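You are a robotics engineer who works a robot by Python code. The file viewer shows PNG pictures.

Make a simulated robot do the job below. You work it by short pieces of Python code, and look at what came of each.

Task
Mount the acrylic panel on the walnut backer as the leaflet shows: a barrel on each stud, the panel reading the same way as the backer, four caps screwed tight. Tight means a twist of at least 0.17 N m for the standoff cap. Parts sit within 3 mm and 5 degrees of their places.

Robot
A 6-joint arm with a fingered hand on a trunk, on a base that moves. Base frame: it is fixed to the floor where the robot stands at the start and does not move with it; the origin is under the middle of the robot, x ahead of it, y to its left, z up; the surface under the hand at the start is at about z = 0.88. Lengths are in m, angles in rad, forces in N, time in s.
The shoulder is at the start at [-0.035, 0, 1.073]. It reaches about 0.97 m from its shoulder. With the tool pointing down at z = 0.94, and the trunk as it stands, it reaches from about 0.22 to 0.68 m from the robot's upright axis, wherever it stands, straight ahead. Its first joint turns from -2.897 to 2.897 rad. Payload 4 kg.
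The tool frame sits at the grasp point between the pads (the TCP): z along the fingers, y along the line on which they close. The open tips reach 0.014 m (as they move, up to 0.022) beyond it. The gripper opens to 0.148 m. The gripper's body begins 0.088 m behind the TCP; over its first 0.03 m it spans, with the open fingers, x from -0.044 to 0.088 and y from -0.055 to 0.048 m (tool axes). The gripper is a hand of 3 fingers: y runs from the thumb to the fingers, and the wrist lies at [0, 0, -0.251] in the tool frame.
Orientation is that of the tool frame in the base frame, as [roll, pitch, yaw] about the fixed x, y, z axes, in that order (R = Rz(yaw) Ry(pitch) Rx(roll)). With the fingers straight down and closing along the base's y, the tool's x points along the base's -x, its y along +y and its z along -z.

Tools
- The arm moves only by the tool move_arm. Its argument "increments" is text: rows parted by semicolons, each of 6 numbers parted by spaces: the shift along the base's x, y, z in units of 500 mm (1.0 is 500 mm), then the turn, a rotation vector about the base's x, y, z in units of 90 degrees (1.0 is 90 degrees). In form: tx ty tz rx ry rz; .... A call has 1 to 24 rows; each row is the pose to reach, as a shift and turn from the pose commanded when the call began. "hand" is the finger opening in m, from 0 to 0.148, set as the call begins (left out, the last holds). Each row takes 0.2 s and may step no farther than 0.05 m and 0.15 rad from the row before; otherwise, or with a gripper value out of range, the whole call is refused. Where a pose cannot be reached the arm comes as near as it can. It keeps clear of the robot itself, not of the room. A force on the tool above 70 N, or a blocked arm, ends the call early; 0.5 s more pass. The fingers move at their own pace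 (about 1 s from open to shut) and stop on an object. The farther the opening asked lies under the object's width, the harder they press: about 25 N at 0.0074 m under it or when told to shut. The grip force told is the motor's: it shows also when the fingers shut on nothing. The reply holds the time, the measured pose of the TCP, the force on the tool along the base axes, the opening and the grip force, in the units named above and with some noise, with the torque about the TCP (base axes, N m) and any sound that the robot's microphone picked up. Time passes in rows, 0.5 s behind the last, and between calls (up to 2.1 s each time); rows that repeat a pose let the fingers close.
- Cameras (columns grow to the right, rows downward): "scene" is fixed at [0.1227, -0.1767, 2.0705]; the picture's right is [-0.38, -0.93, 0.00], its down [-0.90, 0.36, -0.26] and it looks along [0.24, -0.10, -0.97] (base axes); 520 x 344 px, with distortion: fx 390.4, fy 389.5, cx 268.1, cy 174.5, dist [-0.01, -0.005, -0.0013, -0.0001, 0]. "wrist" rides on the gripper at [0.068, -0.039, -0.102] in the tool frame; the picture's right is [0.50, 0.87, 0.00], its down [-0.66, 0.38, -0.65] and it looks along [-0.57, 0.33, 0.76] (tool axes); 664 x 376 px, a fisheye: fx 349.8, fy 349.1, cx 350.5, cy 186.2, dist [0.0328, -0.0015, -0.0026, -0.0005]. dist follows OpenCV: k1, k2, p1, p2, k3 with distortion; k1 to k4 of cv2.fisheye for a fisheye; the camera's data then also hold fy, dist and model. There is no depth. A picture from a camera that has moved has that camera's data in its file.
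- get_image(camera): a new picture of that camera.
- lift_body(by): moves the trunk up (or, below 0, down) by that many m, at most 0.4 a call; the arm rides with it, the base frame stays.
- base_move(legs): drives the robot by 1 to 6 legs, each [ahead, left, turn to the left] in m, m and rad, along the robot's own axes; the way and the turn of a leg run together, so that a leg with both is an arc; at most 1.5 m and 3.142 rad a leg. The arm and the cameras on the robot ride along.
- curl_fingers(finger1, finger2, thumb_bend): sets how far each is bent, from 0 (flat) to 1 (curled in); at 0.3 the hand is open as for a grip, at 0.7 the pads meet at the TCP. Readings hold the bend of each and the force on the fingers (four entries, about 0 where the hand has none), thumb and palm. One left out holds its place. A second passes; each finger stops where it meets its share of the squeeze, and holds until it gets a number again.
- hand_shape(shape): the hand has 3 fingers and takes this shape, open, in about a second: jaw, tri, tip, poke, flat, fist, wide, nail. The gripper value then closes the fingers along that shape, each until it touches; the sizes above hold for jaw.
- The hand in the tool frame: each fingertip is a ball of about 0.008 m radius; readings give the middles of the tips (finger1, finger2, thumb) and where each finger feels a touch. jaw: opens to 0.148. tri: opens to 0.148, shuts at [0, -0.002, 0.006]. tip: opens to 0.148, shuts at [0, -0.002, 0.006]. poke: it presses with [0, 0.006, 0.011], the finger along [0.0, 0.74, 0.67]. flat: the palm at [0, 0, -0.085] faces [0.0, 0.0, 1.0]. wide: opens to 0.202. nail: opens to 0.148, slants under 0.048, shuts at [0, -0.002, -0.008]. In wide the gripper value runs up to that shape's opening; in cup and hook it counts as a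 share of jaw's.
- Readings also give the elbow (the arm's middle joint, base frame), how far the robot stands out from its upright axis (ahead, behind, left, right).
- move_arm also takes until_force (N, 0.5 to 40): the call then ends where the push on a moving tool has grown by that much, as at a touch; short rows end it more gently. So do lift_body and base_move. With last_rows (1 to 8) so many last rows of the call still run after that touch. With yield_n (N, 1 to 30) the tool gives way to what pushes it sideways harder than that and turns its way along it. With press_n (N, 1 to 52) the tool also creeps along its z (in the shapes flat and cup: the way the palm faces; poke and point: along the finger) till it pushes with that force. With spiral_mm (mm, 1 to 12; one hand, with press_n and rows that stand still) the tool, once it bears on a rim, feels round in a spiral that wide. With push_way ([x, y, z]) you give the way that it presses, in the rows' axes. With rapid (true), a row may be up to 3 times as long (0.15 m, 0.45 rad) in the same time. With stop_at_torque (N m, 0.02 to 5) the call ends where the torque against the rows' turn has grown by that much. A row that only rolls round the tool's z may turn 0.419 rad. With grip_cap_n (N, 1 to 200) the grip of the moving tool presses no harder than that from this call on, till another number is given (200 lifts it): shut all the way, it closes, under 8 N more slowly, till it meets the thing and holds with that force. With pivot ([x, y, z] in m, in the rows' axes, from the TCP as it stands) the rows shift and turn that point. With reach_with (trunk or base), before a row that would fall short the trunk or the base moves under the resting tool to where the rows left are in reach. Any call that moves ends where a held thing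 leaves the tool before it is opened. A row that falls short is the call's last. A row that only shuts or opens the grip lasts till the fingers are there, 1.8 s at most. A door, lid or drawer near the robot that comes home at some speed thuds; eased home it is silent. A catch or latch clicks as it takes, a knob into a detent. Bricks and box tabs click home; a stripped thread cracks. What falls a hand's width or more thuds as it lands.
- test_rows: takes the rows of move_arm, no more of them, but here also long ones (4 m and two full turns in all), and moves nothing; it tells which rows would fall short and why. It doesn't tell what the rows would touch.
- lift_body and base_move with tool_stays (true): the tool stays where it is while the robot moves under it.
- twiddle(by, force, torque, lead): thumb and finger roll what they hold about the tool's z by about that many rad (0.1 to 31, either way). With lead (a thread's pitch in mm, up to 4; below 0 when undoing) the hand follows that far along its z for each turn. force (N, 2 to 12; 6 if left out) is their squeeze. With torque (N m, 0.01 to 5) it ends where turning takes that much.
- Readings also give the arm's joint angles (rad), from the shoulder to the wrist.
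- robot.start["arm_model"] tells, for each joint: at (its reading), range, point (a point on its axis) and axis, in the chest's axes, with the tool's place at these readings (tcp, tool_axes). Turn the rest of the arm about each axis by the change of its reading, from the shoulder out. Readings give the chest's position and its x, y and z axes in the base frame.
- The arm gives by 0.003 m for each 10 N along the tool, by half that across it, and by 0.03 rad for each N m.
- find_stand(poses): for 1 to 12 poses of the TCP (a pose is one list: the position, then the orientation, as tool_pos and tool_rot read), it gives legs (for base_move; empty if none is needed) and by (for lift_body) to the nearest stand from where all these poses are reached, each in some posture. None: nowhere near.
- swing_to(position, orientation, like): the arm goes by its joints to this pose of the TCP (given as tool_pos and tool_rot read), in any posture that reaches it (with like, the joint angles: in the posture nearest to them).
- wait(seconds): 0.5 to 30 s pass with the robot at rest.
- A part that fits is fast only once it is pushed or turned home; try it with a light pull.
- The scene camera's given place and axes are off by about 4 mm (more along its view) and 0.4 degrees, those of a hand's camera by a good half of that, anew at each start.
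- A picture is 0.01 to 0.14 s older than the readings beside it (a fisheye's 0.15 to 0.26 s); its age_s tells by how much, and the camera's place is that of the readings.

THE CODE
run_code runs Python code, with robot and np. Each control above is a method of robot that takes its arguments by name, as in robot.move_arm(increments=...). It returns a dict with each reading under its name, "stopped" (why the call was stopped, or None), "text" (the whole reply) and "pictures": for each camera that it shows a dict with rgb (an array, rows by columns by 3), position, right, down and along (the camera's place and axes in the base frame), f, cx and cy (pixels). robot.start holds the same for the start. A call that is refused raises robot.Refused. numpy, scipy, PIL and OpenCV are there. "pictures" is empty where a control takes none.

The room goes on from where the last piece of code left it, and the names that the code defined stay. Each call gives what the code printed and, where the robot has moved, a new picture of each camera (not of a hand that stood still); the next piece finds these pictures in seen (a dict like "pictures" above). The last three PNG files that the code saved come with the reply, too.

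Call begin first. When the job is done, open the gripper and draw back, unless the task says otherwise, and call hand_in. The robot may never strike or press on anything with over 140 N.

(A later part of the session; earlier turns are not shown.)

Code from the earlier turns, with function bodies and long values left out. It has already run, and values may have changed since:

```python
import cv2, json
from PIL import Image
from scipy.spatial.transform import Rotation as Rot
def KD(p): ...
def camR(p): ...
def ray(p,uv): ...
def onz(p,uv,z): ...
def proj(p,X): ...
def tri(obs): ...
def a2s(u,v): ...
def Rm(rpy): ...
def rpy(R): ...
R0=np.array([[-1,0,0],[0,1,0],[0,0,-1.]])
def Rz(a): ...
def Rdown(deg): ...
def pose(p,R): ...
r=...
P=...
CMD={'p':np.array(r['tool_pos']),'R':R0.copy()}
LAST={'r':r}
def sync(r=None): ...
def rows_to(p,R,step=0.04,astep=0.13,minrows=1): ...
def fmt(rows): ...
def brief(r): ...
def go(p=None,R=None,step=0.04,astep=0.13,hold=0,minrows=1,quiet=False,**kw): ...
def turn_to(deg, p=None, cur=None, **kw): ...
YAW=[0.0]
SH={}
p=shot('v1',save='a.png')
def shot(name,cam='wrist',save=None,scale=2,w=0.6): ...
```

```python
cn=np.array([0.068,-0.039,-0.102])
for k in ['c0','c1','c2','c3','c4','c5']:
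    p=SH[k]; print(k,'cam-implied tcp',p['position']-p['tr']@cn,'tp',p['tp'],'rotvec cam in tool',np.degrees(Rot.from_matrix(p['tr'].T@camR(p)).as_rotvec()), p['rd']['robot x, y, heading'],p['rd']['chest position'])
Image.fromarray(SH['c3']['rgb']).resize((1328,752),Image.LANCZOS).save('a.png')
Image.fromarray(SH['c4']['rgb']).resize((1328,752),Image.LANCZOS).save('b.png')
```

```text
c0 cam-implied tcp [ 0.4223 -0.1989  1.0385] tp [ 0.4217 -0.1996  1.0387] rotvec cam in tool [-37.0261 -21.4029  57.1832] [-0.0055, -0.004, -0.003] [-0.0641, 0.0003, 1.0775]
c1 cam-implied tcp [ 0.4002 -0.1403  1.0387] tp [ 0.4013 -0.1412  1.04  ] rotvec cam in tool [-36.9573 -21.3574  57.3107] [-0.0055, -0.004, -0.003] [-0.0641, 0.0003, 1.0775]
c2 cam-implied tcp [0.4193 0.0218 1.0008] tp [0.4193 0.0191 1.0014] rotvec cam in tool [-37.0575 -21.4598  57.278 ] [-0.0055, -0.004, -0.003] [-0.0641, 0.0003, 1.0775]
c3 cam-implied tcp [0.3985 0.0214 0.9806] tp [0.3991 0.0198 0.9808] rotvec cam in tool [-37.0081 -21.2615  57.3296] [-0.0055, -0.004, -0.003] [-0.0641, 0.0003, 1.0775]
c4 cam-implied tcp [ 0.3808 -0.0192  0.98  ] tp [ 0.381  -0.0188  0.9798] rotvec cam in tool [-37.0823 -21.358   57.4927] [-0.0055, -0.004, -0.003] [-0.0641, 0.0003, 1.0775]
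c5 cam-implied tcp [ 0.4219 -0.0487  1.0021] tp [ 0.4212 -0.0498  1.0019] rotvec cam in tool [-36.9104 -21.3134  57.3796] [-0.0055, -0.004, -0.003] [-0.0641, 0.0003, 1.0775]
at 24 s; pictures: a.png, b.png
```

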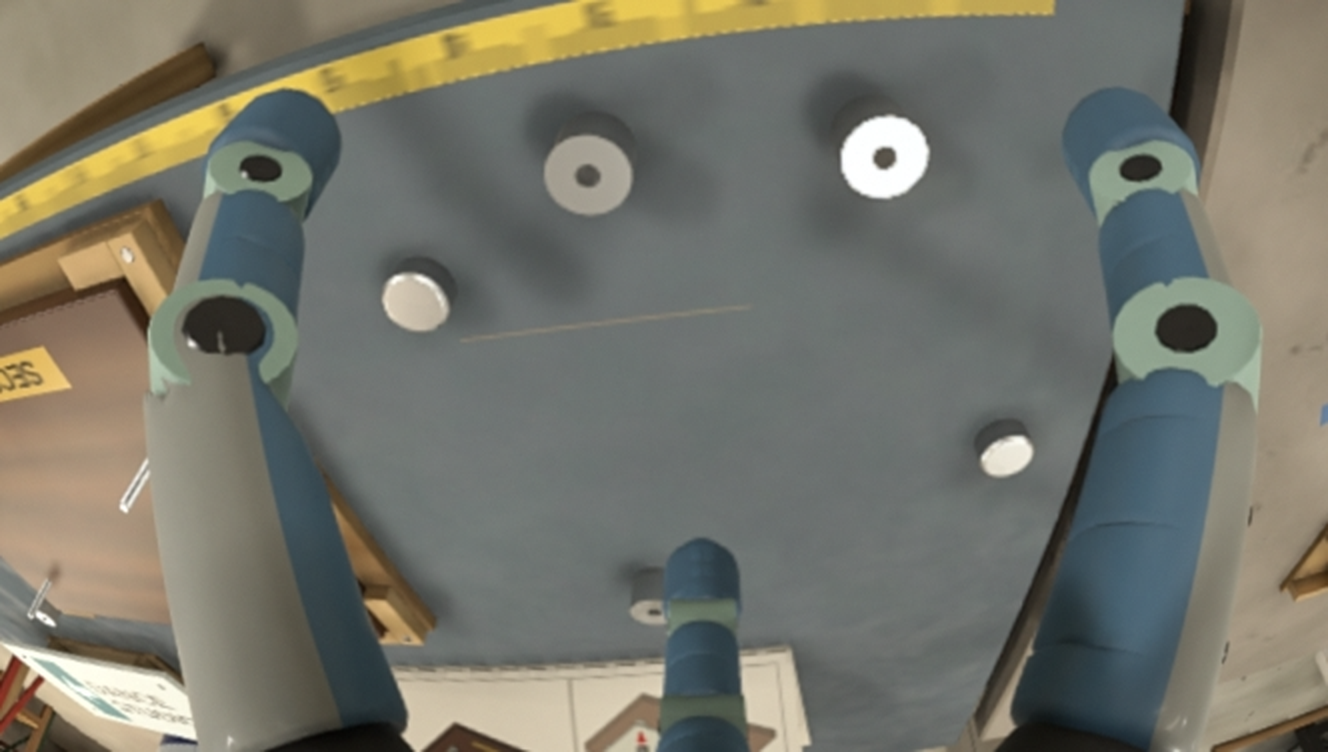

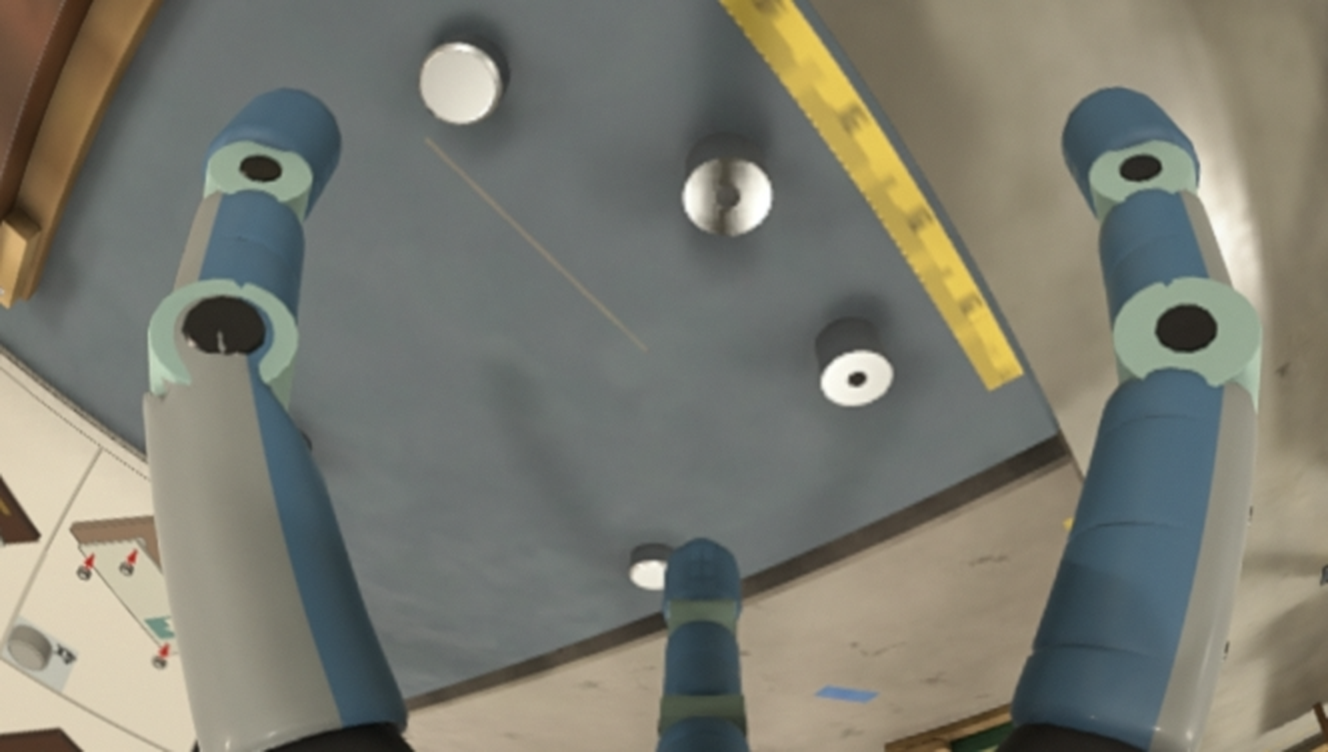

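```python
from scipy.optimize import least_squares
def h2(u,v): return np.array([u/2-.25,v/2-.25])
def darkc(p,uv,rad=7):
    g=p['rgb'].astype(float).mean(2); u,v=uv
    for it in range(3):
        yy,xx=np.mgrid[0:g.shape[0],0:g.shape[1]]; d=np.hypot(xx-u,yy-v)
        ring=np.median(g[(d>rad)&(d<rad+2)]); mn=g[d<rad].min()
        w=np.clip((ring-g)/(ring-mn),0,0.7)*(d<=rad); w[w<0.15]=0
        u,v=(w*xx).sum()/w.sum(),(w*yy).sum()/w.sum()
    return np.array([u,v])
OB={'v1':{'B3':(792,242),'B2':(885,383),'B1':(377,464),'C2':(582,148),'sa':(546,187),'sb':(715,358),'tape1':(1020,379),'tape2':(994,394)},
'v2':{'B3':(552,140),'B2':(788,40),'B1':(768,538),'C2':(465,293),'C1':(1048,296),'sa':(517,319),'sb':(745,215)},
'c0':{'scNL':(383,56),'scFL':(1010,293),'sNL':(567,312),'sFL':(861,406),'sNR':(463,624),'sFR':(648,668)},
'c1':{'B3':(347,104),'B2':(177,13),'C2':(566,92),'sa':(592,20),'scNL':(735,319),'sNL':(1007,272),'sFL':(1235,27),'tape1':(93,64),'tape2':(97,33)},
'c2':{'B3':(632,247),'C2':(734,394),'sa':(797,368),'sb':(835,122),'scNL':(624,556),'sNL':(797,671),'sFL':(1001,662)},
'c3':{'B3':(587,175),'B2':(884,158),'C2':(416,301),'C1':(1006,456),'sa':(461,341),'sb':(750,307),'scNL':(127,255),'sFL':(125,508),'tape2':(1054,14)},
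'c4':{'B2':(857,379),'C2':(460,83),'sa':(426,139),'sb':(647,350),'tape1':(1023,374),'tape2':(991,391)},
'c5':{'B3':(810,254),'B2':(703,415),'C1':(352,400),'sb':(596,257),'tape1':(753,492),'tape2':(726,486)}}
obs=[]
for k,d in OB.items():
    for n,uv in d.items():
        q=h2(*uv)
        if n[0]=='B':
            q2=darkc(SH[k],q,7 if n!='B1' else 4.5); print(k,n,q2-q); q=q2
        obs.append((k,n,q))
Rc0=np.array([[0.5,0.866,0],[-0.656,0.379,-0.653],[-0.566,0.326,0.757]]).T
Rc0=Rot.from_rotvec(np.radians([-37.0,-21.36,57.33])).as_matrix()
def mk(p,x,mode):
    q=dict(p)
    if mode=='tool': R=p['tr']@Rc0; o=p['tp']+p['tr']@cn
    else: R=camR(p); o=np.array(p['position'])
    q['position']=o+R@Rc0.T@x[:3]; R=R@Rot.from_rotvec(x[3:6]).as_matrix()
    q['right'],q['down'],q['along']=R.T
    return q
def ba(obs,mode):
    names=sorted({n for k,n,q in obs if sum(1 for o in obs if o[1]==n)>1})
    obs=[o for o in obs if o[1] in names]
    X0=[tri([(SH[k],q) for k,n2,q in obs if n2==n])[0] for n in names]
    def f(x):
        C={k:mk(SH[k],x,mode) for k in {o[0] for o in obs}}
        return np.concatenate([proj(C[k],x[6+3*names.index(n):9+3*names.index(n)])-q for k,n,q in obs]+[x[:3]/0.003*0.5,x[3:6]/0.005*0.5])
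    sol=least_squares(f,np.r_[np.zeros(6),np.ravel(X0)])
    print(mode,'rms',np.sqrt(np.mean(sol.fun[:-6]**2)),'mount mm',sol.x[:3]*1000,'deg',np.degrees(sol.x[3:6]))
    return sol,{n:sol.x[6+3*i:9+3*i] for i,n in enumerate(names)},obs
o2=[o for o in obs if o[0][0]=='c']
for mode in('tool','cam'):
    sol,X,oo=ba(o2,mode)
    for n in X: print(n,X[n])
    print([(o[0],o[1],list(np.round(e,1))) for o,e in zip(oo,sol.fun[:-6].reshape(-1,2))] if 0 else '')
```

```text
v1 B3 [-0.0403  0.2662]
v1 B2 [0.4806 0.3413]
v1 B1 [-0.3143 -0.0841]
v2 B3 [ 0.0975 -0.0749]
v2 B2 [-0.3906 -0.1021]
v2 B1 [ 0.1519 -0.0041]
c1 B3 [ 0.1315 -0.1572]
c1 B2 [ 0.0616 -0.2219]
c2 B3 [-0.178  -0.1583]
c3 B3 [0.1076 0.3138]
c3 B2 [ 0.1511 -0.2373]
c4 B2 [-0.074  -0.1384]
c5 B3 [0.1316 0.0612]
c5 B2 [-0.2075 -0.0738]
tool rms 8.226166442035696 mount mm [-8.1169 -1.6256 -2.6139] deg [ 1.8233  1.4582 -0.8473]
B2 [0.4183 0.0637 0.9071]
B3 [ 0.385  -0.01    0.9059]
C1 [0.5728 0.0695 0.8938]
C2 [ 0.3957 -0.0897  0.8958]
sFL [ 0.4881 -0.3942  0.8568]
sNL [ 0.3737 -0.2674  0.9304]
sa [ 0.4215 -0.0943  0.8849]
sb [0.4596 0.0047 0.885 ]
scNL [ 0.3111 -0.1764  0.9003]
tape1 [0.391  0.1319 0.8882]
tape2 [0.406  0.13   0.8866]

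cam rms 8.305779887814799 mount mm [-6.8464 -0.8232 -0.7926] deg [ 1.8943  1.3139 -0.8821]
B2 [0.4186 0.0665 0.9019]
B3 [ 0.3846 -0.0082  0.9007]
C1 [0.5758 0.0728 0.8879]
C2 [ 0.3956 -0.0895  0.8904]
sFL [ 0.4888 -0.3944  0.8524]
sNL [ 0.3742 -0.2668  0.9271]
sa [ 0.4217 -0.0941  0.8795]
sb [0.4607 0.0064 0.8793]
scNL [ 0.3104 -0.176   0.8957]
tape1 [0.391  0.1338 0.8843]
tape2 [0.4062 0.1341 0.881 ]
at 24 s; pictures: none, as the robot has not moved
```

```python
obs=[(k,'sNL' if (k,n)==('c3','sFL') else n,q) for k,n,q in obs]
o2=[o for o in obs if o[0][0]=='c']
for mode in('tool','cam'):
    sol,X,oo=ba(o2,mode)
    for n in X: print(n,X[n])
    print([(o[0],o[1],[round(float(a),1) for a in e]) for o,e in zip(oo,sol.fun[:-6].reshape(-1,2))])
sol,X,oo=ba(obs,'cam')
for n in X: print(n,X[n])
```

```text
tool rms 0.9038748774977001 mount mm [ 1.5932 -2.376  -0.9018] deg [0.3275 0.2806 0.1214]
B2 [0.4214 0.0677 0.9   ]
B3 [ 0.3846 -0.0086  0.9   ]
C1 [0.5793 0.0683 0.891 ]
C2 [ 0.3937 -0.0916  0.8899]
sFL [ 0.4879 -0.3088  0.9372]
sNL [ 0.3747 -0.261   0.9381]
sa [ 0.4205 -0.097   0.8794]
sb [0.4613 0.0042 0.8806]
scNL [ 0.3075 -0.1741  0.8985]
tape1 [0.3954 0.1419 0.8799]
tape2 [0.4099 0.1359 0.8802]
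[('c0', 'scNL', [0.0, -1.3]), ('c0', 'sNL', [0.9, -2.9]), ('c0', 'sFL', [1.0, -2.6]), ('c1', 'B3', [0.8, 1.4]), ('c1', 'B2', [0.5, 1.1]), ('c1', 'C2', [-0.1, 1.1]), ('c1', 'sa', [-0.2, 0.4]), ('c1', 'scNL', [1.5, 0.8]), ('c1', 'sNL', [2.0, 1.5]), ('c1', 'sFL', [1.8, 2.0]), ('c1', 'tape1', [-0.7, 0.1]), ('c1', 'tape2', [-1.0, 0.7]), ('c2', 'B3', [-0.2, 0.5]), ('c2', 'C2', [-0.4, -0.7]), ('c2', 'sa', [-0.5, 0.2]), ('c2', 'sb', [-1.2, 0.1]), ('c2', 'scNL', [0.2, 0.8]), ('c2', 'sNL', [0.8, 1.3]), ('c2', 'sFL', [0.4, -0.7]), ('c3', 'B3', [1.0, -0.1]), ('c3', 'B2', [0.5, -0.3]), ('c3', 'C2', [1.1, 0.2]), ('c3', 'C1', [-0.4, -0.5]), ('c3', 'sa', [1.4, -0.2]), ('c3', 'sb', [0.2, -0.4]), ('c3', 'scNL', [0.6, -0.4]), ('c3', 'sNL', [-0.6, -1.1]), ('c3', 'tape2', [-0.2, -0.6]), ('c4', 'B2', [-0.8, -0.1]), ('c4', 'C2', [-1.0, -0.1]), ('c4', 'sa', [-1.0, -0.2]), ('c4', 'sb', [-0.9, 0.2]), ('c4', 'tape1', [-0.5, -0.7]), ('c4', 'tape2', [-1.0, -0.1]), ('c5', 'B3', [-1.0, -0.1]), ('c5', 'B2', [-0.7, 0.2]), ('c5', 'C1', [-0.4, 0.5]), ('c5', 'sb', [-1.0, 0.3]), ('c5', 'tape1', [-0.1, 0.3]), ('c5', 'tape2', [-0.8, -0.1])]
cam rms 0.8436440033057463 mount mm [ 3.1253 -1.8517 -1.1325] deg [0.3239 0.1796 0.0521]
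B2 [0.4216 0.0705 0.8971]
B3 [ 0.3843 -0.0068  0.8969]
C1 [0.5824 0.0717 0.8875]
C2 [ 0.3936 -0.0914  0.8868]
sFL [ 0.4886 -0.307   0.9372]
sNL [ 0.375  -0.261   0.9365]
sa [ 0.4207 -0.0968  0.8764]
sb [0.4623 0.006  0.8771]
scNL [ 0.3068 -0.1738  0.8961]
tape1 [0.3953 0.1437 0.8784]
tape2 [0.41   0.1398 0.8771]
[('c0', 'scNL', [-0.6, -0.9]), ('c0', 'sNL', [-0.1, -2.9]), ('c0', 'sFL', [0.1, -2.8]), ('c1', 'B3', [0.6, 0.9]), ('c1', 'B2', [-0.0, 0.4]), ('c1', 'C2', [0.8, 0.7]), ('c1', 'sa', [0.7, -0.0]), ('c1', 'scNL', [1.4, 0.9]), ('c1', 'sNL', [2.4, 1.3]), ('c1', 'sFL', [2.0, 1.1]), ('c1', 'tape1', [-0.7, 0.0]), ('c1', 'tape2', [-1.4, 0.1]), ('c2', 'B3', [-0.6, 0.5]), ('c2', 'C2', [-0.4, -0.3]), ('c2', 'sa', [-0.5, 0.7]), ('c2', 'sb', [-0.9, 0.2]), ('c2', 'scNL', [0.1, 0.5]), ('c2', 'sNL', [0.8, 1.2]), ('c2', 'sFL', [0.3, 0.1]), ('c3', 'B3', [0.5, -0.2]), ('c3', 'B2', [-0.3, 0.0]), ('c3', 'C2', [0.5, 0.4]), ('c3', 'C1', [-0.5, -0.5]), ('c3', 'sa', [0.7, 0.0]), ('c3', 'sb', [-0.4, -0.2]), ('c3', 'scNL', [1.3, -0.1]), ('c3', 'sNL', [0.3, -0.8]), ('c3', 'tape2', [-0.8, -0.3]), ('c4', 'B2', [0.3, -0.4]), ('c4', 'C2', [0.2, 0.3]), ('c4', 'sa', [0.4, 0.2]), ('c4', 'sb', [0.3, -0.0]), ('c4', 'tape1', [-0.6, -0.8]), ('c4', 'tape2', [-0.1, -0.5]), ('c5', 'B3', [-1.4, -0.0]), ('c5', 'B2', [-1.0, 0.4]), ('c5', 'C1', [-0.5, 0.6]), ('c5', 'sb', [-1.6, 0.2]), ('c5', 'tape1', [-0.0, 0.5]), ('c5', 'tape2', [-1.0, 0.2])]
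cam rms 0.9669991716857916 mount mm [ 3.1072 -1.4866  1.9634] deg [ 0.3262  0.1209 -0.0762]
B1 [ 0.5903 -0.1173  0.899 ]
B2 [0.4214 0.0704 0.8947]
B3 [ 0.3843 -0.0064  0.8946]
C1 [0.5812 0.0711 0.8854]
C2 [ 0.3934 -0.0905  0.8848]
sFL [ 0.4887 -0.3069  0.9338]
sNL [ 0.3753 -0.2606  0.934 ]
sa [ 0.4203 -0.0959  0.8742]
sb [0.4621 0.0063 0.8744]
scNL [ 0.307  -0.1738  0.8936]
tape1 [0.3951 0.1433 0.8762]
tape2 [0.4097 0.1393 0.875 ]
at 24 s; pictures: none, as the robot has not moved
```

```python
solT,X,_=ba(o2,'tool'); XM=solT.x[:6].copy()
solC,_,_=ba(o2,'cam'); XC=solC.x[:6].copy()
turn_to(-60,[0.385,-0.008,0.98])
for sh in ['jaw','tri','tip','nail']:
    r=robot.hand_shape(shape=sh)
    for g in [0.06,0.04,0.03,0.024,0.018]:
        r=go(hand=g,hold=3,quiet=True); print(sh,g,r['finger_gap'],r['fingertips'],r['bend'])
        if g==0.024: shot('f'+sh)
r=robot.hand_shape(shape='wide'); print(r['finger_gap'],r['fingertips'])
for g in [0.2,0.18,0.17,0.16,0.15,0.14]:
    r=go(hand=g,hold=3,quiet=True); print('wide',g,r['finger_gap'],r['fingertips'],r['bend'])
r=robot.hand_shape(shape='tri')
Image.fromarray(np.vstack([np.hstack([SH['fjaw']['rgb'],SH['ftri']['rgb']]),np.hstack([SH['ftip']['rgb'],SH['fnail']['rgb']])])).save('a.png')
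```

```text
tool rms 0.9038748774977001 mount mm [ 1.5932 -2.376  -0.9018] deg [0.3275 0.2806 0.1214]
cam rms 0.8436440033057463 mount mm [ 3.1253 -1.8517 -1.1325] deg [0.3239 0.1796 0.0521]
t28 pos [0.3859, -0.0084, 0.9795] yaw -60.1 z [-0.     0.002 -1.   ] F [-0.3, -0.1, 0.1] T [-0.01, -0.03, 0.01] gap 0.1479 gf 0.0 q7 -0.55 stop: None []
jaw 0.06 0.0593 [[0.0316, 0.0187, 0.0056], [-0.0321, 0.0186, 0.0059], [-0.0001, -0.0368, 0.0064]] [0.54, 0.54, 0.54]
jaw 0.04 0.0401 [[0.0243, 0.0137, 0.0065], [-0.0237, 0.0142, 0.0058], [0.0006, -0.0275, 0.0056]] [0.59, 0.59, 0.59]
jaw 0.03 0.0295 [[0.02, 0.0115, 0.0059], [-0.0204, 0.0109, 0.0059], [0.0001, -0.022, 0.0059]] [0.62, 0.62, 0.62]
jaw 0.024 0.023 [[0.0169, 0.0094, 0.0057], [-0.0167, 0.0105, 0.0063], [-0.0001, -0.0188, 0.0062]] [0.64, 0.64, 0.64]
fjaw tp [ 0.3862 -0.0082  0.9791] err [ 1.2 -0.2 -0.9] rot err [0.09 0.08 0.09] cam in tool [ 0.0687 -0.0408 -0.1017]
jaw 0.018 0.0172 [[0.0134, 0.0078, 0.0067], [-0.0142, 0.008, 0.0061], [0.0006, -0.0165, 0.0059]] [0.65, 0.65, 0.66]
tri 0.06 0.0607 [[0.032, 0.0194, 0.0066], [-0.0315, 0.0189, 0.0056], [0.0001, -0.0381, 0.0062]] [0.54, 0.54, 0.53]
tri 0.04 0.0413 [[0.0237, 0.0142, 0.0055], [-0.0232, 0.014, 0.0062], [-0.0005, -0.028, 0.0059]] [0.6, 0.59, 0.59]
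tri 0.03 0.029 [[0.0192, 0.0108, 0.0064], [-0.0196, 0.0113, 0.0053], [0.0004, -0.0229, 0.0058]] [0.62, 0.62, 0.62]
tri 0.024 0.0237 [[0.017, 0.0101, 0.0042], [-0.0167, 0.0096, 0.0064], [-0.0002, -0.0196, 0.006]] [0.64, 0.64, 0.64]
ftri tp [ 0.3862 -0.0082  0.9791] err [ 1.2 -0.2 -0.9] rot err [0.09 0.08 0.09] cam in tool [ 0.0686 -0.0407 -0.1017]
tri 0.018 0.0184 [[0.0137, 0.0088, 0.0057], [-0.0145, 0.0078, 0.0055], [0.0003, -0.0164, 0.0057]] [0.65, 0.66, 0.65]
tip 0.06 0.0597 [[0.0317, 0.0186, 0.0067], [-0.0326, 0.0193, 0.0065], [-0.0003, -0.0384, 0.0053]] [0.54, 0.54, 0.54]
tip 0.04 0.0398 [[0.0237, 0.0141, 0.0064], [-0.0239, 0.0138, 0.0061], [-0.0001, -0.0291, 0.0057]] [0.59, 0.6, 0.59]
tip 0.03 0.0292 [[0.0187, 0.0121, 0.0045], [-0.0189, 0.0105, 0.0049], [0.0, -0.0217, 0.0059]] [0.63, 0.63, 0.62]
tip 0.024 0.0236 [[0.0165, 0.0103, 0.0059], [-0.017, 0.01, 0.0069], [0.0002, -0.0202, 0.0058]] [0.64, 0.64, 0.64]
ftip tp [ 0.3862 -0.0082  0.9791] err [ 1.2 -0.2 -0.9] rot err [0.09 0.08 0.09] cam in tool [ 0.0687 -0.0408 -0.1017]
tip 0.018 0.0175 [[0.0144, 0.0089, 0.0057], [-0.0142, 0.0082, 0.0054], [-0.0001, -0.0166, 0.0053]] [0.65, 0.65, 0.65]
nail 0.06 0.0592 [[0.0329, 0.0192, -0.0017], [-0.0332, 0.0187, -0.0012], [-0.0002, -0.0373, -0.0017]] [0.55, 0.56, 0.46]
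nail 0.04 0.0401 [[0.0248, 0.0143, -0.008], [-0.0242, 0.014, -0.0077], [0.0, -0.0288, -0.0084]] [0.64, 0.63, 0.53]
nail 0.03 0.0296 [[0.0193, 0.0103, -0.0073], [-0.0203, 0.0112, -0.008], [0.0004, -0.0227, -0.0074]] [0.67, 0.67, 0.55]
nail 0.024 0.0232 [[0.0165, 0.0104, -0.0082], [-0.0163, 0.01, -0.0086], [-0.0002, -0.0201, -0.0077]] [0.69, 0.69, 0.57]
fnail tp [ 0.3862 -0.0082  0.9791] err [ 1.2 -0.2 -0.9] rot err [0.09 0.08 0.09] cam in tool [ 0.0686 -0.0407 -0.1017]
nail 0.018 0.0176 [[0.0149, 0.0082, -0.0073], [-0.0149, 0.0087, -0.0086], [0.0001, -0.0173, -0.0087]] [0.71, 0.71, 0.58]
0.1978 [[0.0943, 0.0548, -0.0106], [-0.0952, 0.0542, -0.0113], [-0.0003, -0.1053, -0.0101]]
wide 0.2 0.1996 [[0.0937, 0.0554, -0.0115], [-0.0941, 0.0541, -0.0107], [-0.0005, -0.1083, -0.0136]] [0.06, 0.06, 0.0]
wide 0.18 0.1805 [[0.0838, 0.0484, -0.0043], [-0.0845, 0.0487, -0.0042], [-0.0003, -0.0984, -0.0057]] [0.16, 0.17, 0.12]
wide 0.17 0.1707 [[0.0813, 0.0469, -0.0006], [-0.0804, 0.0465, -0.0009], [0.0, -0.0931, -0.0001]] [0.2, 0.21, 0.12]
wide 0.16 0.158 [[0.0766, 0.0436, 0.0028], [-0.0759, 0.0441, 0.0022], [-0.0005, -0.0885, 0.0029]] [0.25, 0.25, 0.23]
wide 0.15 0.149 [[0.0722, 0.0413, 0.0052], [-0.0711, 0.0413, 0.0054], [-0.0003, -0.0825, 0.0064]] [0.29, 0.3, 0.3]
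wide 0.14 0.1389 [[0.0675, 0.0391, 0.006], [-0.0675, 0.0396, 0.0059], [-0.0002, -0.0775, 0.0062]] [0.32, 0.32, 0.32]
at 77 s; pictures: scene, wrist, a.png
```

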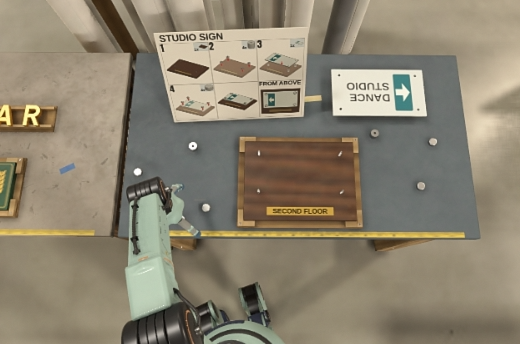

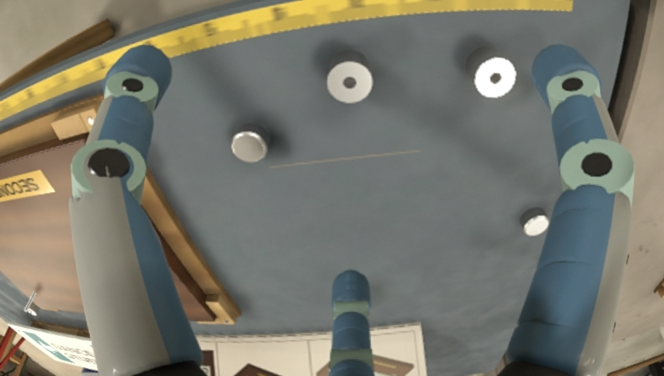

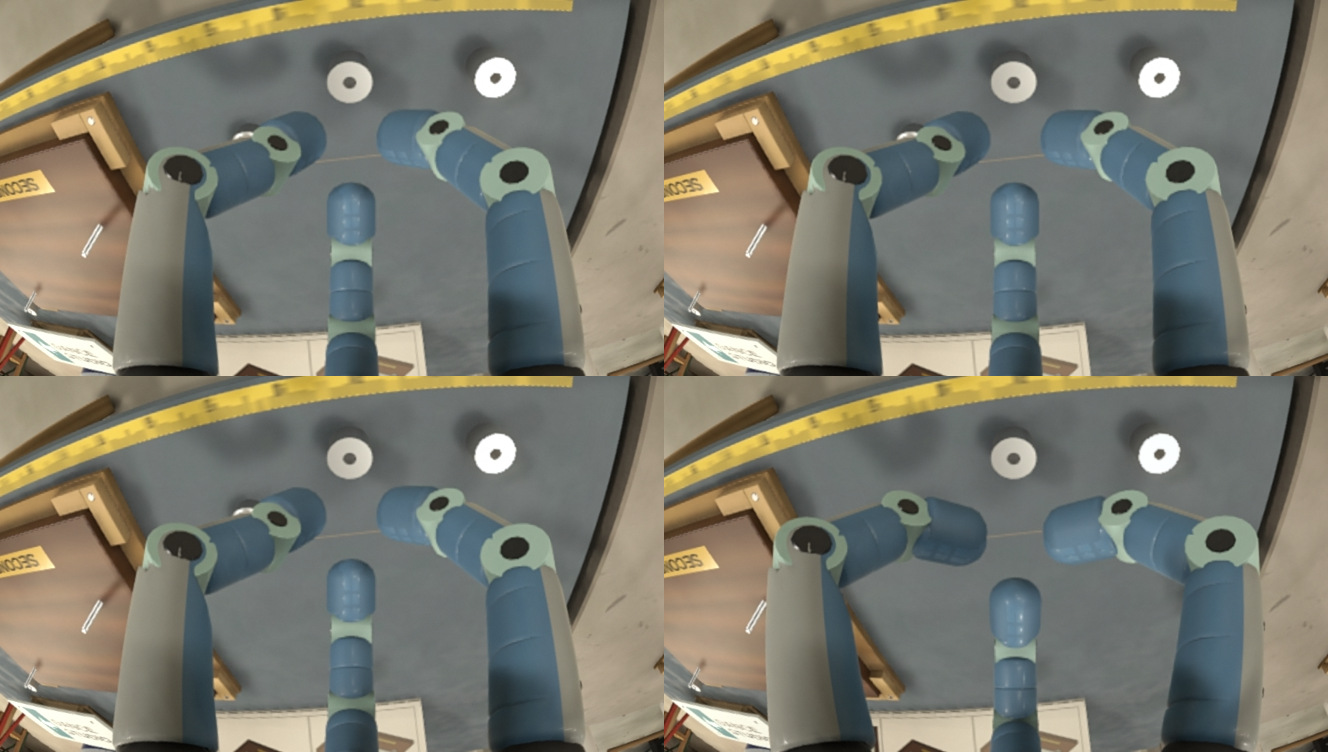

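```python
cm={'v1':(0,[0.36,-0.06,1.02]),'v2':(-80,[0.42,0.03,1.02]),'c0':(-120,[0.42,-0.2,1.04]),'c1':(-200,[0.40,-0.14,1.04]),'c2':(-140,[0.42,0.02,1.0]),'c3':(-60,[0.40,0.02,0.98]),'c4':(0,[0.38,-0.02,0.98]),'c5':(60,[0.42,-0.05,1.0])}
for k,(y,p_) in cm.items(): SH[k]['cp']=np.array(p_); SH[k]['cr']=Rdown(y)
def mk(p,x,mode):
    q=dict(p)
    if mode=='tool': w=(1,0)
    elif mode=='cam': w=(0,1)
    elif mode=='cmd': w=(0,0)
    else: w=mode
    Rb=p.get('cr',p['tr']); pb=p.get('cp',p['tp'])
    Rk=camR(p)@Rc0.T; pk=np.array(p['position'])-Rk@cn
    rv=w[0]*Rot.from_matrix(p['tr']@Rb.T).as_rotvec()+w[1]*Rot.from_matrix(Rk@Rb.T).as_rotvec()
    Rt=Rot.from_rotvec(rv).as_matrix()@Rb; pt=pb+w[0]*(p['tp']-pb)+w[1]*(pk-pb)
    q['position']=pt+Rt@(cn+x[:3]); R=Rt@Rc0@Rot.from_rotvec(x[3:6]).as_matrix()
    q['right'],q['down'],q['along']=R.T; q['pt']=pt; q['Rt']=Rt
    return q
o3=[o for o in o2 if o[1][:2] not in('sN','sF')]
for mode in [(1,0),(0,1),(0,0),(.5,.5),(.5,0),(0,.5),(.33,.33)]:
    ba(o3,mode)
```

```text
(1, 0) rms 0.5745262722161967 mount mm [ 2.5425 -2.3838 -0.5747] deg [-0.0247  0.1714 -0.1392]
(0, 1) rms 0.506736028860521 mount mm [ 3.8233 -0.9512 -0.2032] deg [ 0.0731 -0.115  -0.0755]
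(0, 0) rms 0.9229864000299933 mount mm [ 4.0442 -1.0252 -0.    ] deg [-0.4701 -0.571   0.6825]
(0.5, 0.5) rms 0.48726560059616264 mount mm [ 3.1759 -1.6634 -0.4379] deg [ 0.0254  0.0269 -0.1065]
(0.5, 0) rms 0.6572874579091418 mount mm [ 3.2809 -1.6913 -0.2202] deg [-0.2455 -0.2022  0.2733]
(0, 0.5) rms 0.6525968023512375 mount mm [ 3.9262 -0.9792 -0.0979] deg [-0.1963 -0.3433  0.3014]
(0.33, 0.33) rms 0.5747555042270545 mount mm [ 3.4638 -1.4374 -0.2471] deg [-0.1415 -0.1772  0.1613]
at 77 s; pictures: none, as the robot has not moved
```

```python
sol,X,_=ba(o3,(.5,.5)); XM=sol.x[:6].copy(); print(X)
def cam(name): return mk(SH[name],XM,(.5,.5))
def shot(name,cam_='wrist',save=None,scale=2,w=0.6):
    rd=robot.wait(seconds=w); LAST['r']=rd
    r=robot.get_image(camera=cam_); p=dict(r['pictures'][cam_]); 
    p['tp']=np.array(rd['tool_pos']); p['tr']=Rm(rd['tool_rot']); p['rd']={k:v for k,v in rd.items() if k!='pictures'}
    SH[name]=p
    if cam_=='wrist':
        q=cam(name); print(name,'pt',q['pt'],'tp',p['tp'],'pt-cmd',np.round((q['pt']-CMD['p'])*1000,1),'rot err',np.round(np.degrees(Rot.from_matrix(q['Rt']@CMD['R'].T).as_rotvec()),2),'F',rd.get('mean force'))
    if save: 
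        h,w=p['rgb'].shape[:2]; Image.fromarray(p['rgb']).resize((w*scale,h*scale),Image.LANCZOS).save(save)
    return cam(name) if cam_=='wrist' else p
def circ(c,r,n=48): 
    t=np.linspace(0,2*np.pi,n); return np.array(c)+r*np.c_[np.cos(t),np.sin(t),0*t]
def view(p,box=None,scale=4,curves=(),pts=(),save='a.png'):
    im=p['rgb']; x0,y0,x1,y1=box or (0,0,im.shape[1],im.shape[0])
    a=np.array(Image.fromarray(im).crop((x0,y0,x1,y1)).resize(((x1-x0)*scale,(y1-y0)*scale),Image.BICUBIC))
    T=lambda uv:(np.array(uv)-[x0,y0]+0.5)*scale-0.5
    for c in curves:
        for q in T(proj(p,c)): cv2.circle(a,tuple(int(round(t)) for t in q),1,(255,0,0),-1)
    for c in pts: cv2.drawMarker(a,tuple(int(round(t)) for t in T(proj(p,c))),(0,255,0),cv2.MARKER_CROSS,12,1)
    if save: Image.fromarray(a).save(save)
    return a
def unv(u,v,box,scale): return (np.array([u,v],float)+0.5)/scale-0.5+box[:2]
p=cam('ftri'); B3=onz(p,darkc(p,(349,82)),0.900); print('B3',B3)
turn_to(-60,[B3[0],B3[1],0.925],hand=0.05)
p=shot('g1'); 
view(p,(230,30,470,230),5,[circ(B3,0.012),circ(B3,0.0033),circ(B3-[0,0,0.02],0.012)],[p['pt']+p['Rt']@np.array(t) for t in p['rd']['fingertips']])
```

```text
(0.5, 0.5) rms 0.48726560059616264 mount mm [ 3.1759 -1.6634 -0.4379] deg [ 0.0254  0.0269 -0.1065]
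{'B2': array([0.4211, 0.0687, 0.8998]), 'B3': array([ 0.3844, -0.0077,  0.8996]), 'C1': array([0.5802, 0.0699, 0.8906]), 'C2': array([ 0.3935, -0.0912,  0.8899]), 'sa': array([ 0.4203, -0.0965,  0.8796]), 'sb': array([0.4615, 0.0051, 0.8802]), 'scNL': array([ 0.3074, -0.1739,  0.8988]), 'tape1': array([0.3951, 0.1412, 0.8814]), 'tape2': array([0.4095, 0.1365, 0.8806])}
B3 [ 0.3833 -0.0076  0.9   ]
t78 pos [0.3829, -0.0066, 0.9247] yaw -59.9 z [-0.001  0.002 -1.   ] F [-0.4, 0.3, 0.9] T [0.02, -0.01, 0.01] gap 0.1137 gf 0.0 q7 -0.546 stop: None []
g1 pt [ 0.383  -0.0063  0.9248] tp [ 0.3828 -0.0067  0.925 ] pt-cmd [-0.3  1.3 -0.2] rot err [0.08 0.06 0.04] F [0.12, 0.13, 0.11]
at 78 s; pictures: scene, wrist, a.png
```

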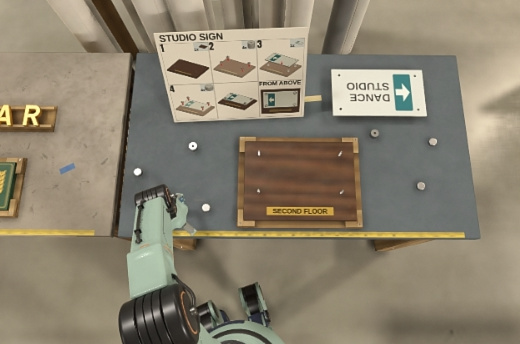

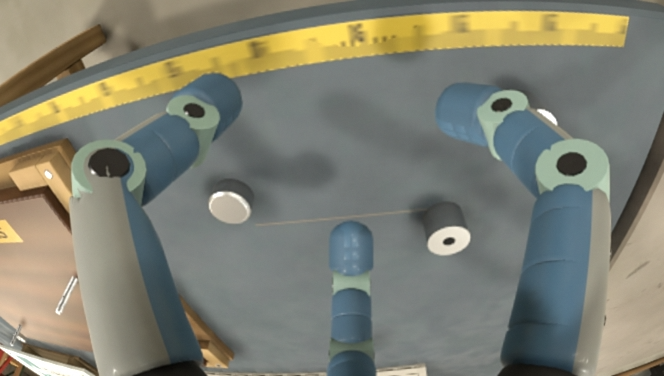

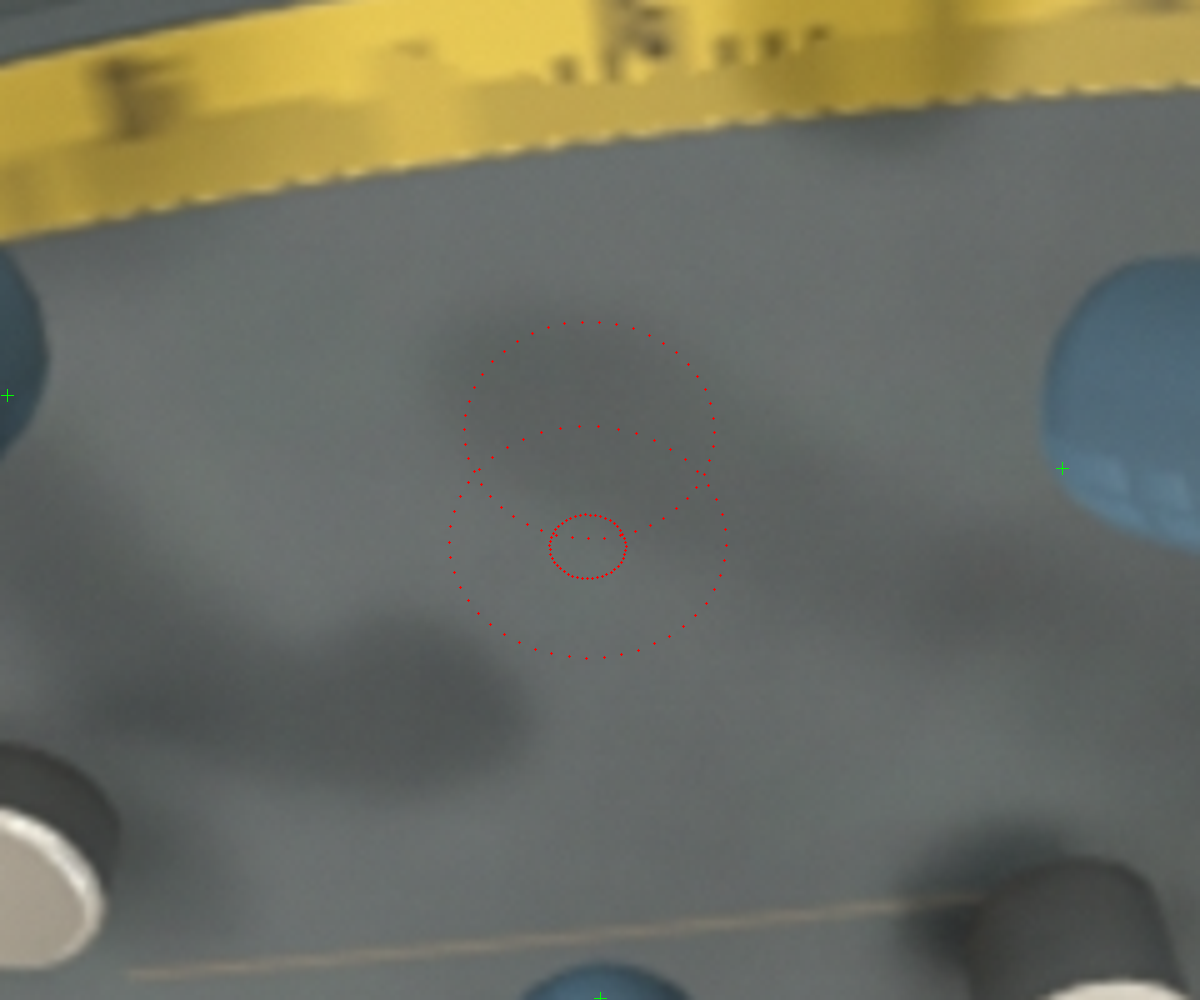

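```python
print(LAST['r']['text'])
p=cam('g1'); print('barrel now',onz(p,darkc(p,(449,241),6),0.9),'C2',onz(p,(230,207),0.89),'age',SH['g1']['age_s'])
turn_to(-60,[0.41,-0.01,0.99])
p=shot('g2',save='a.png')
view(p,None,2,[circ(X[k],0.012) for k in('B2','B3','C1','C2')]);
```

```text
t: 78.4
tool_pos: [0.3828, -0.0067, 0.925]
tool_rot: [3.142, -0.002, 2.096]
wrist_force: [-0.3, 0.4, 0.6]
mean force: [0.12, 0.13, 0.11]
wrist_torque: [0.02, -0.04, 0.02]
finger_gap: 0.0702
gripper_force: 0.1
shape: tri
bend: [0.54, 0.54, 0.49]
finger forces: [0.1, 0.0, 0.0, 0.1, 0.0, 0.0]
fingertips: [[0.0333, 0.0194, 0.0053], [-0.0327, 0.019, 0.0058], [-0.0001, -0.0494, 0.0068]]
joint angles: [0.017, 0.178, 0.0, 2.08, 0.009, 0.716, -0.546]
elbow: [0.1289, -0.0008, 1.4113]
trunk travel left (down, up): [-0.225, 0.092]
robot x, y, heading: [-0.0055, -0.004, -0.003]
stands out: [0.451, 0.302, 0.356, 0.26]
chest position: [-0.0641, 0.0003, 1.0775]
chest axes: [[0.9857, 0.0, -0.1686], [0.0, 1.0, 0.0], [0.1686, 0.0, 0.9857]]
barrel now [0.4717 0.0085 0.9   ] C2 [ 0.3944 -0.0913  0.89  ] age 0.226
t80 pos [0.4118, -0.0089, 0.9899] yaw -59.9 z [-0.002  0.003 -1.   ] F [0.2, -0.7, 0.0] T [0.0, 0.0, 0.0] gap 0.0495 gf 0.0 q7 -0.552 stop: None []
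g2 pt [ 0.4111 -0.0089  0.9898] tp [ 0.4118 -0.0089  0.9899] pt-cmd [ 1.1  1.1 -0.2] rot err [0.12 0.07 0.01] F [0.34, 0.41, 0.06]
at 80 s; pictures: scene, wrist, a.png
```

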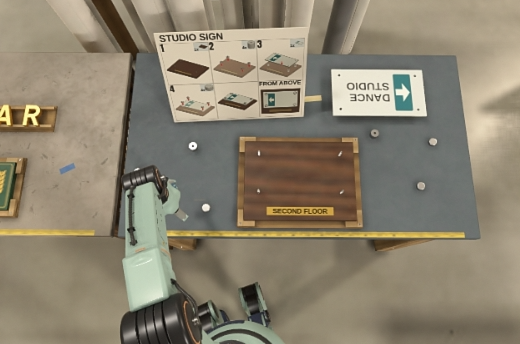

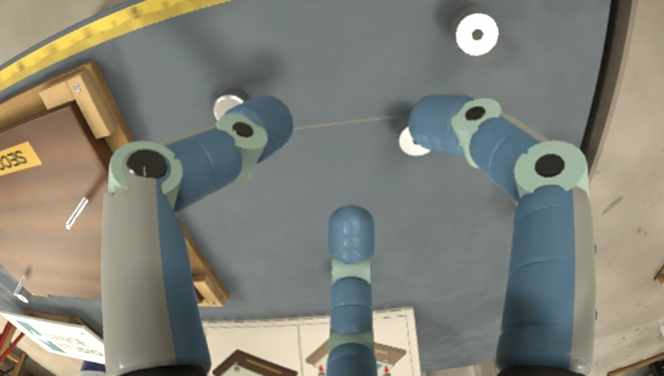

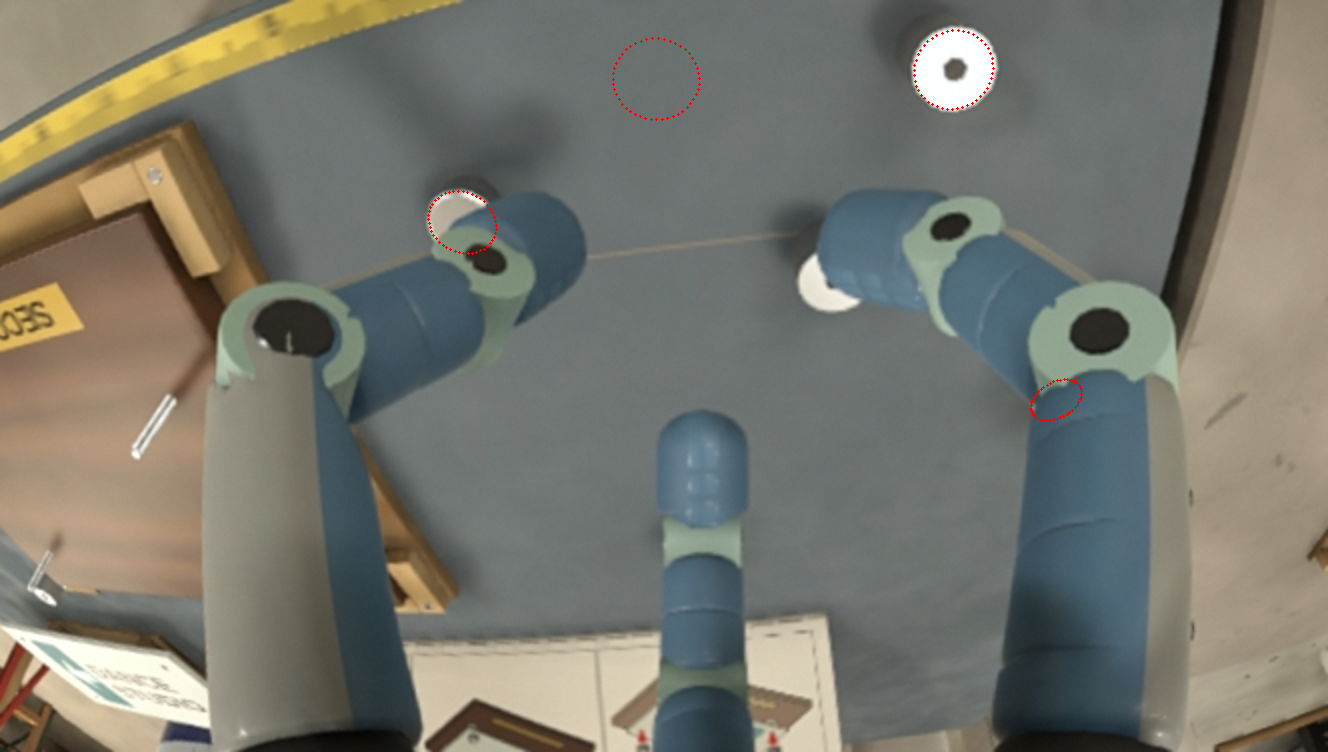

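```python
turn_to(-60,[0.4717,0.0085,0.96])
p=shot('g3'); b=np.array([0.4717,0.0085,0.9]); q=darkc(p,proj(p,b),7); b=onz(p,q,0.9); print(b)
turn_to(-60,[b[0],b[1],0.925])
p=shot('g4'); q=darkc(p,proj(p,b),10); b=onz(p,q,0.9); print(b)
view(p,(230,30,470,280),4,[circ(b,0.012),circ(b,0.0033),circ(b-[0,0,0.02],0.012)],[p['pt']+p['Rt']@np.array(t) for t in p['rd']['fingertips']]);
```

```text
t81 pos [0.4738, 0.0089, 0.9585] yaw -60.0 z [-0.004 -0.    -1.   ] F [0.9, -0.5, 0.6] T [-0.02, -0.02, -0.01] gap 0.0495 gf 0.0 q7 -0.504 stop: None []
g3 pt [0.4736 0.0088 0.9577] tp [0.4737 0.0089 0.9586] pt-cmd [ 1.9  0.3 -2.3] rot err [0.1  0.09 0.  ] F [-0.17, 0.28, 0.03]
[0.4697 0.0079 0.9   ]
t82 pos [0.4688, 0.009, 0.9239] yaw -60.0 z [-0.002  0.    -1.   ] F [0.4, 0.2, 0.7] T [-0.05, 0.01, 0.01] gap 0.0495 gf 0.1 q7 -0.51 stop: None []
g4 pt [0.4696 0.0079 0.9227] tp [0.4691 0.009  0.9235] pt-cmd [-0.1  0.1 -2.3] rot err [ 0.11  0.04 -0.02] F [-0.02, -0.34, 0.14]
[0.4703 0.0083 0.9   ]
at 83 s; pictures: scene, wrist, a.png
```

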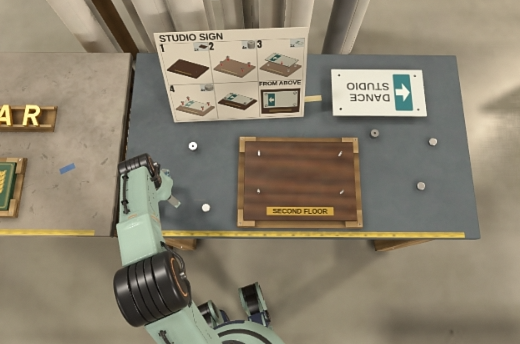

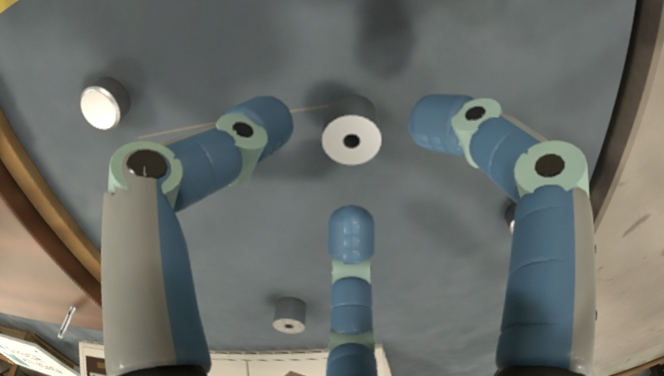

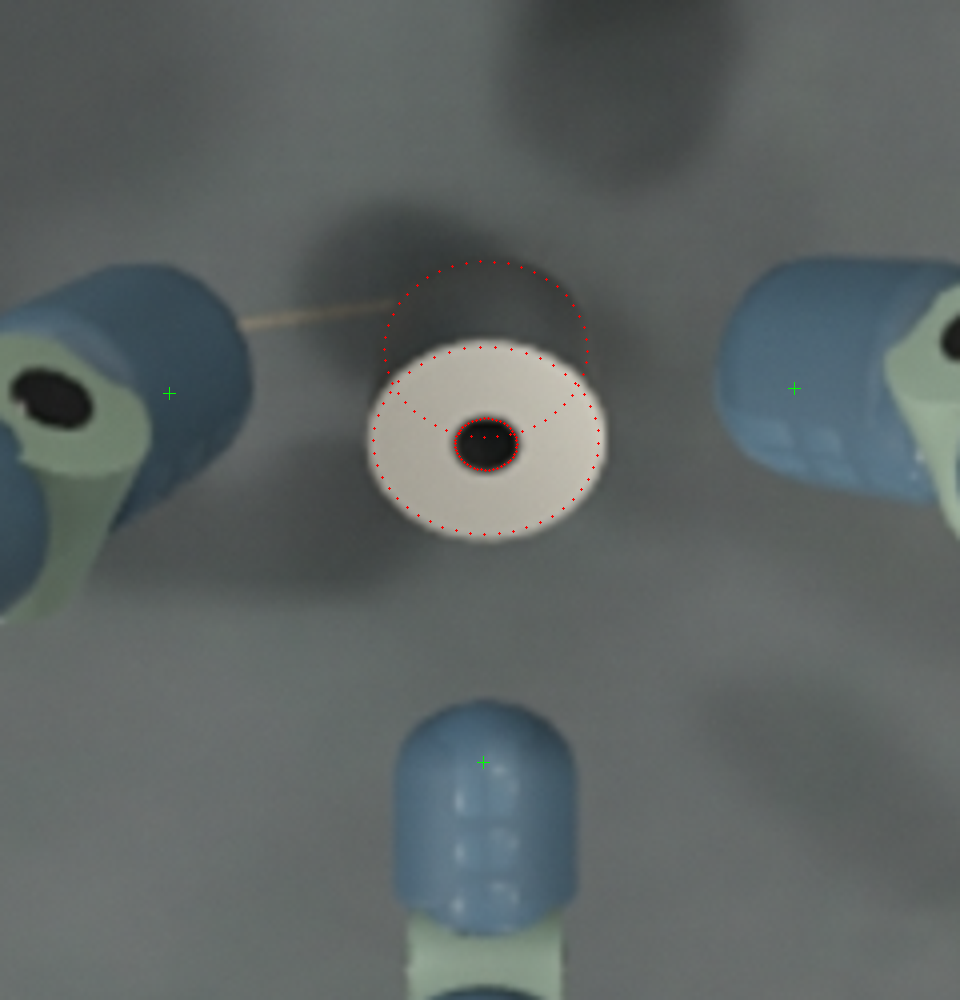

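```python
r=go([b[0]+0.0005,b[1]+0.0003,0.8995],step=0.01,until_force=5)
p=shot('g5'); q=darkc(p,proj(p,b),12); print(onz(p,q,0.9))
r=go(hand=0.0,grip_cap_n=15,hold=6); print(r['fingertips'],r['finger forces'])
p=shot('g6',save='b.png')
r=go(CMD['p']+[0,0,0.07],step=0.02)
p=shot('g7',save='a.png'); print(p['rd']['fingertips'],p['rd']['finger_gap'])
```

```text
t84 pos [0.4706, 0.0093, 0.8978] yaw -60.0 z [-0.002  0.    -1.   ] F [0.4, 0.4, 0.3] T [-0.03, -0.02, -0.02] gap 0.0495 gf 0.1 q7 -0.508 stop: None []
g5 pt [0.4708 0.0088 0.8981] tp [0.4705 0.0094 0.8978] pt-cmd [-0.1  0.2 -1.4] rot err [ 0.04  0.09 -0.01] F [0.12, 0.1, 0.0]
[0.4696 0.0082 0.9   ]
t88 pos [0.4706, 0.0094, 0.8977] yaw -60.0 z [-0.002  0.    -1.   ] F [0.0, 0.06, 0.04] T [0.03, -0.02, 0.0] gap 0.0202 gf 10.3 q7 -0.508 stop: None []
[[0.016, 0.0096, 0.0051], [-0.0145, 0.0088, 0.0054], [-0.0003, -0.0176, 0.006]] [9.8, 9.3, 0.0, 0.0, 10.1, 0.1]
g6 pt [0.4708 0.0088 0.898 ] tp [0.4706 0.0094 0.8977] pt-cmd [-0.   0.2 -1.5] rot err [ 0.04  0.09 -0.01] F [0.0, -0.05, 0.04]
t90 pos [0.4731, 0.0104, 0.9698] yaw -60.0 z [ 0.     0.001 -1.   ] F [0.3, 0.2, -1.2] T [0.01, -0.03, 0.03] gap 0.02 gf 15.2 q7 -0.504 stop: None []
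g7 pt [0.4726 0.0107 0.969 ] tp [0.4733 0.0104 0.9693] pt-cmd [ 1.7  2.1 -0.5] rot err [ 0.05  0.15 -0.01] F [-0.17, -0.43, -0.32]
[[0.0148, 0.0089, 0.0049], [-0.0167, 0.0076, 0.0056], [-0.0003, -0.0176, 0.006]] 0.02
at 90 s; pictures: scene, wrist, b.png, a.png
```

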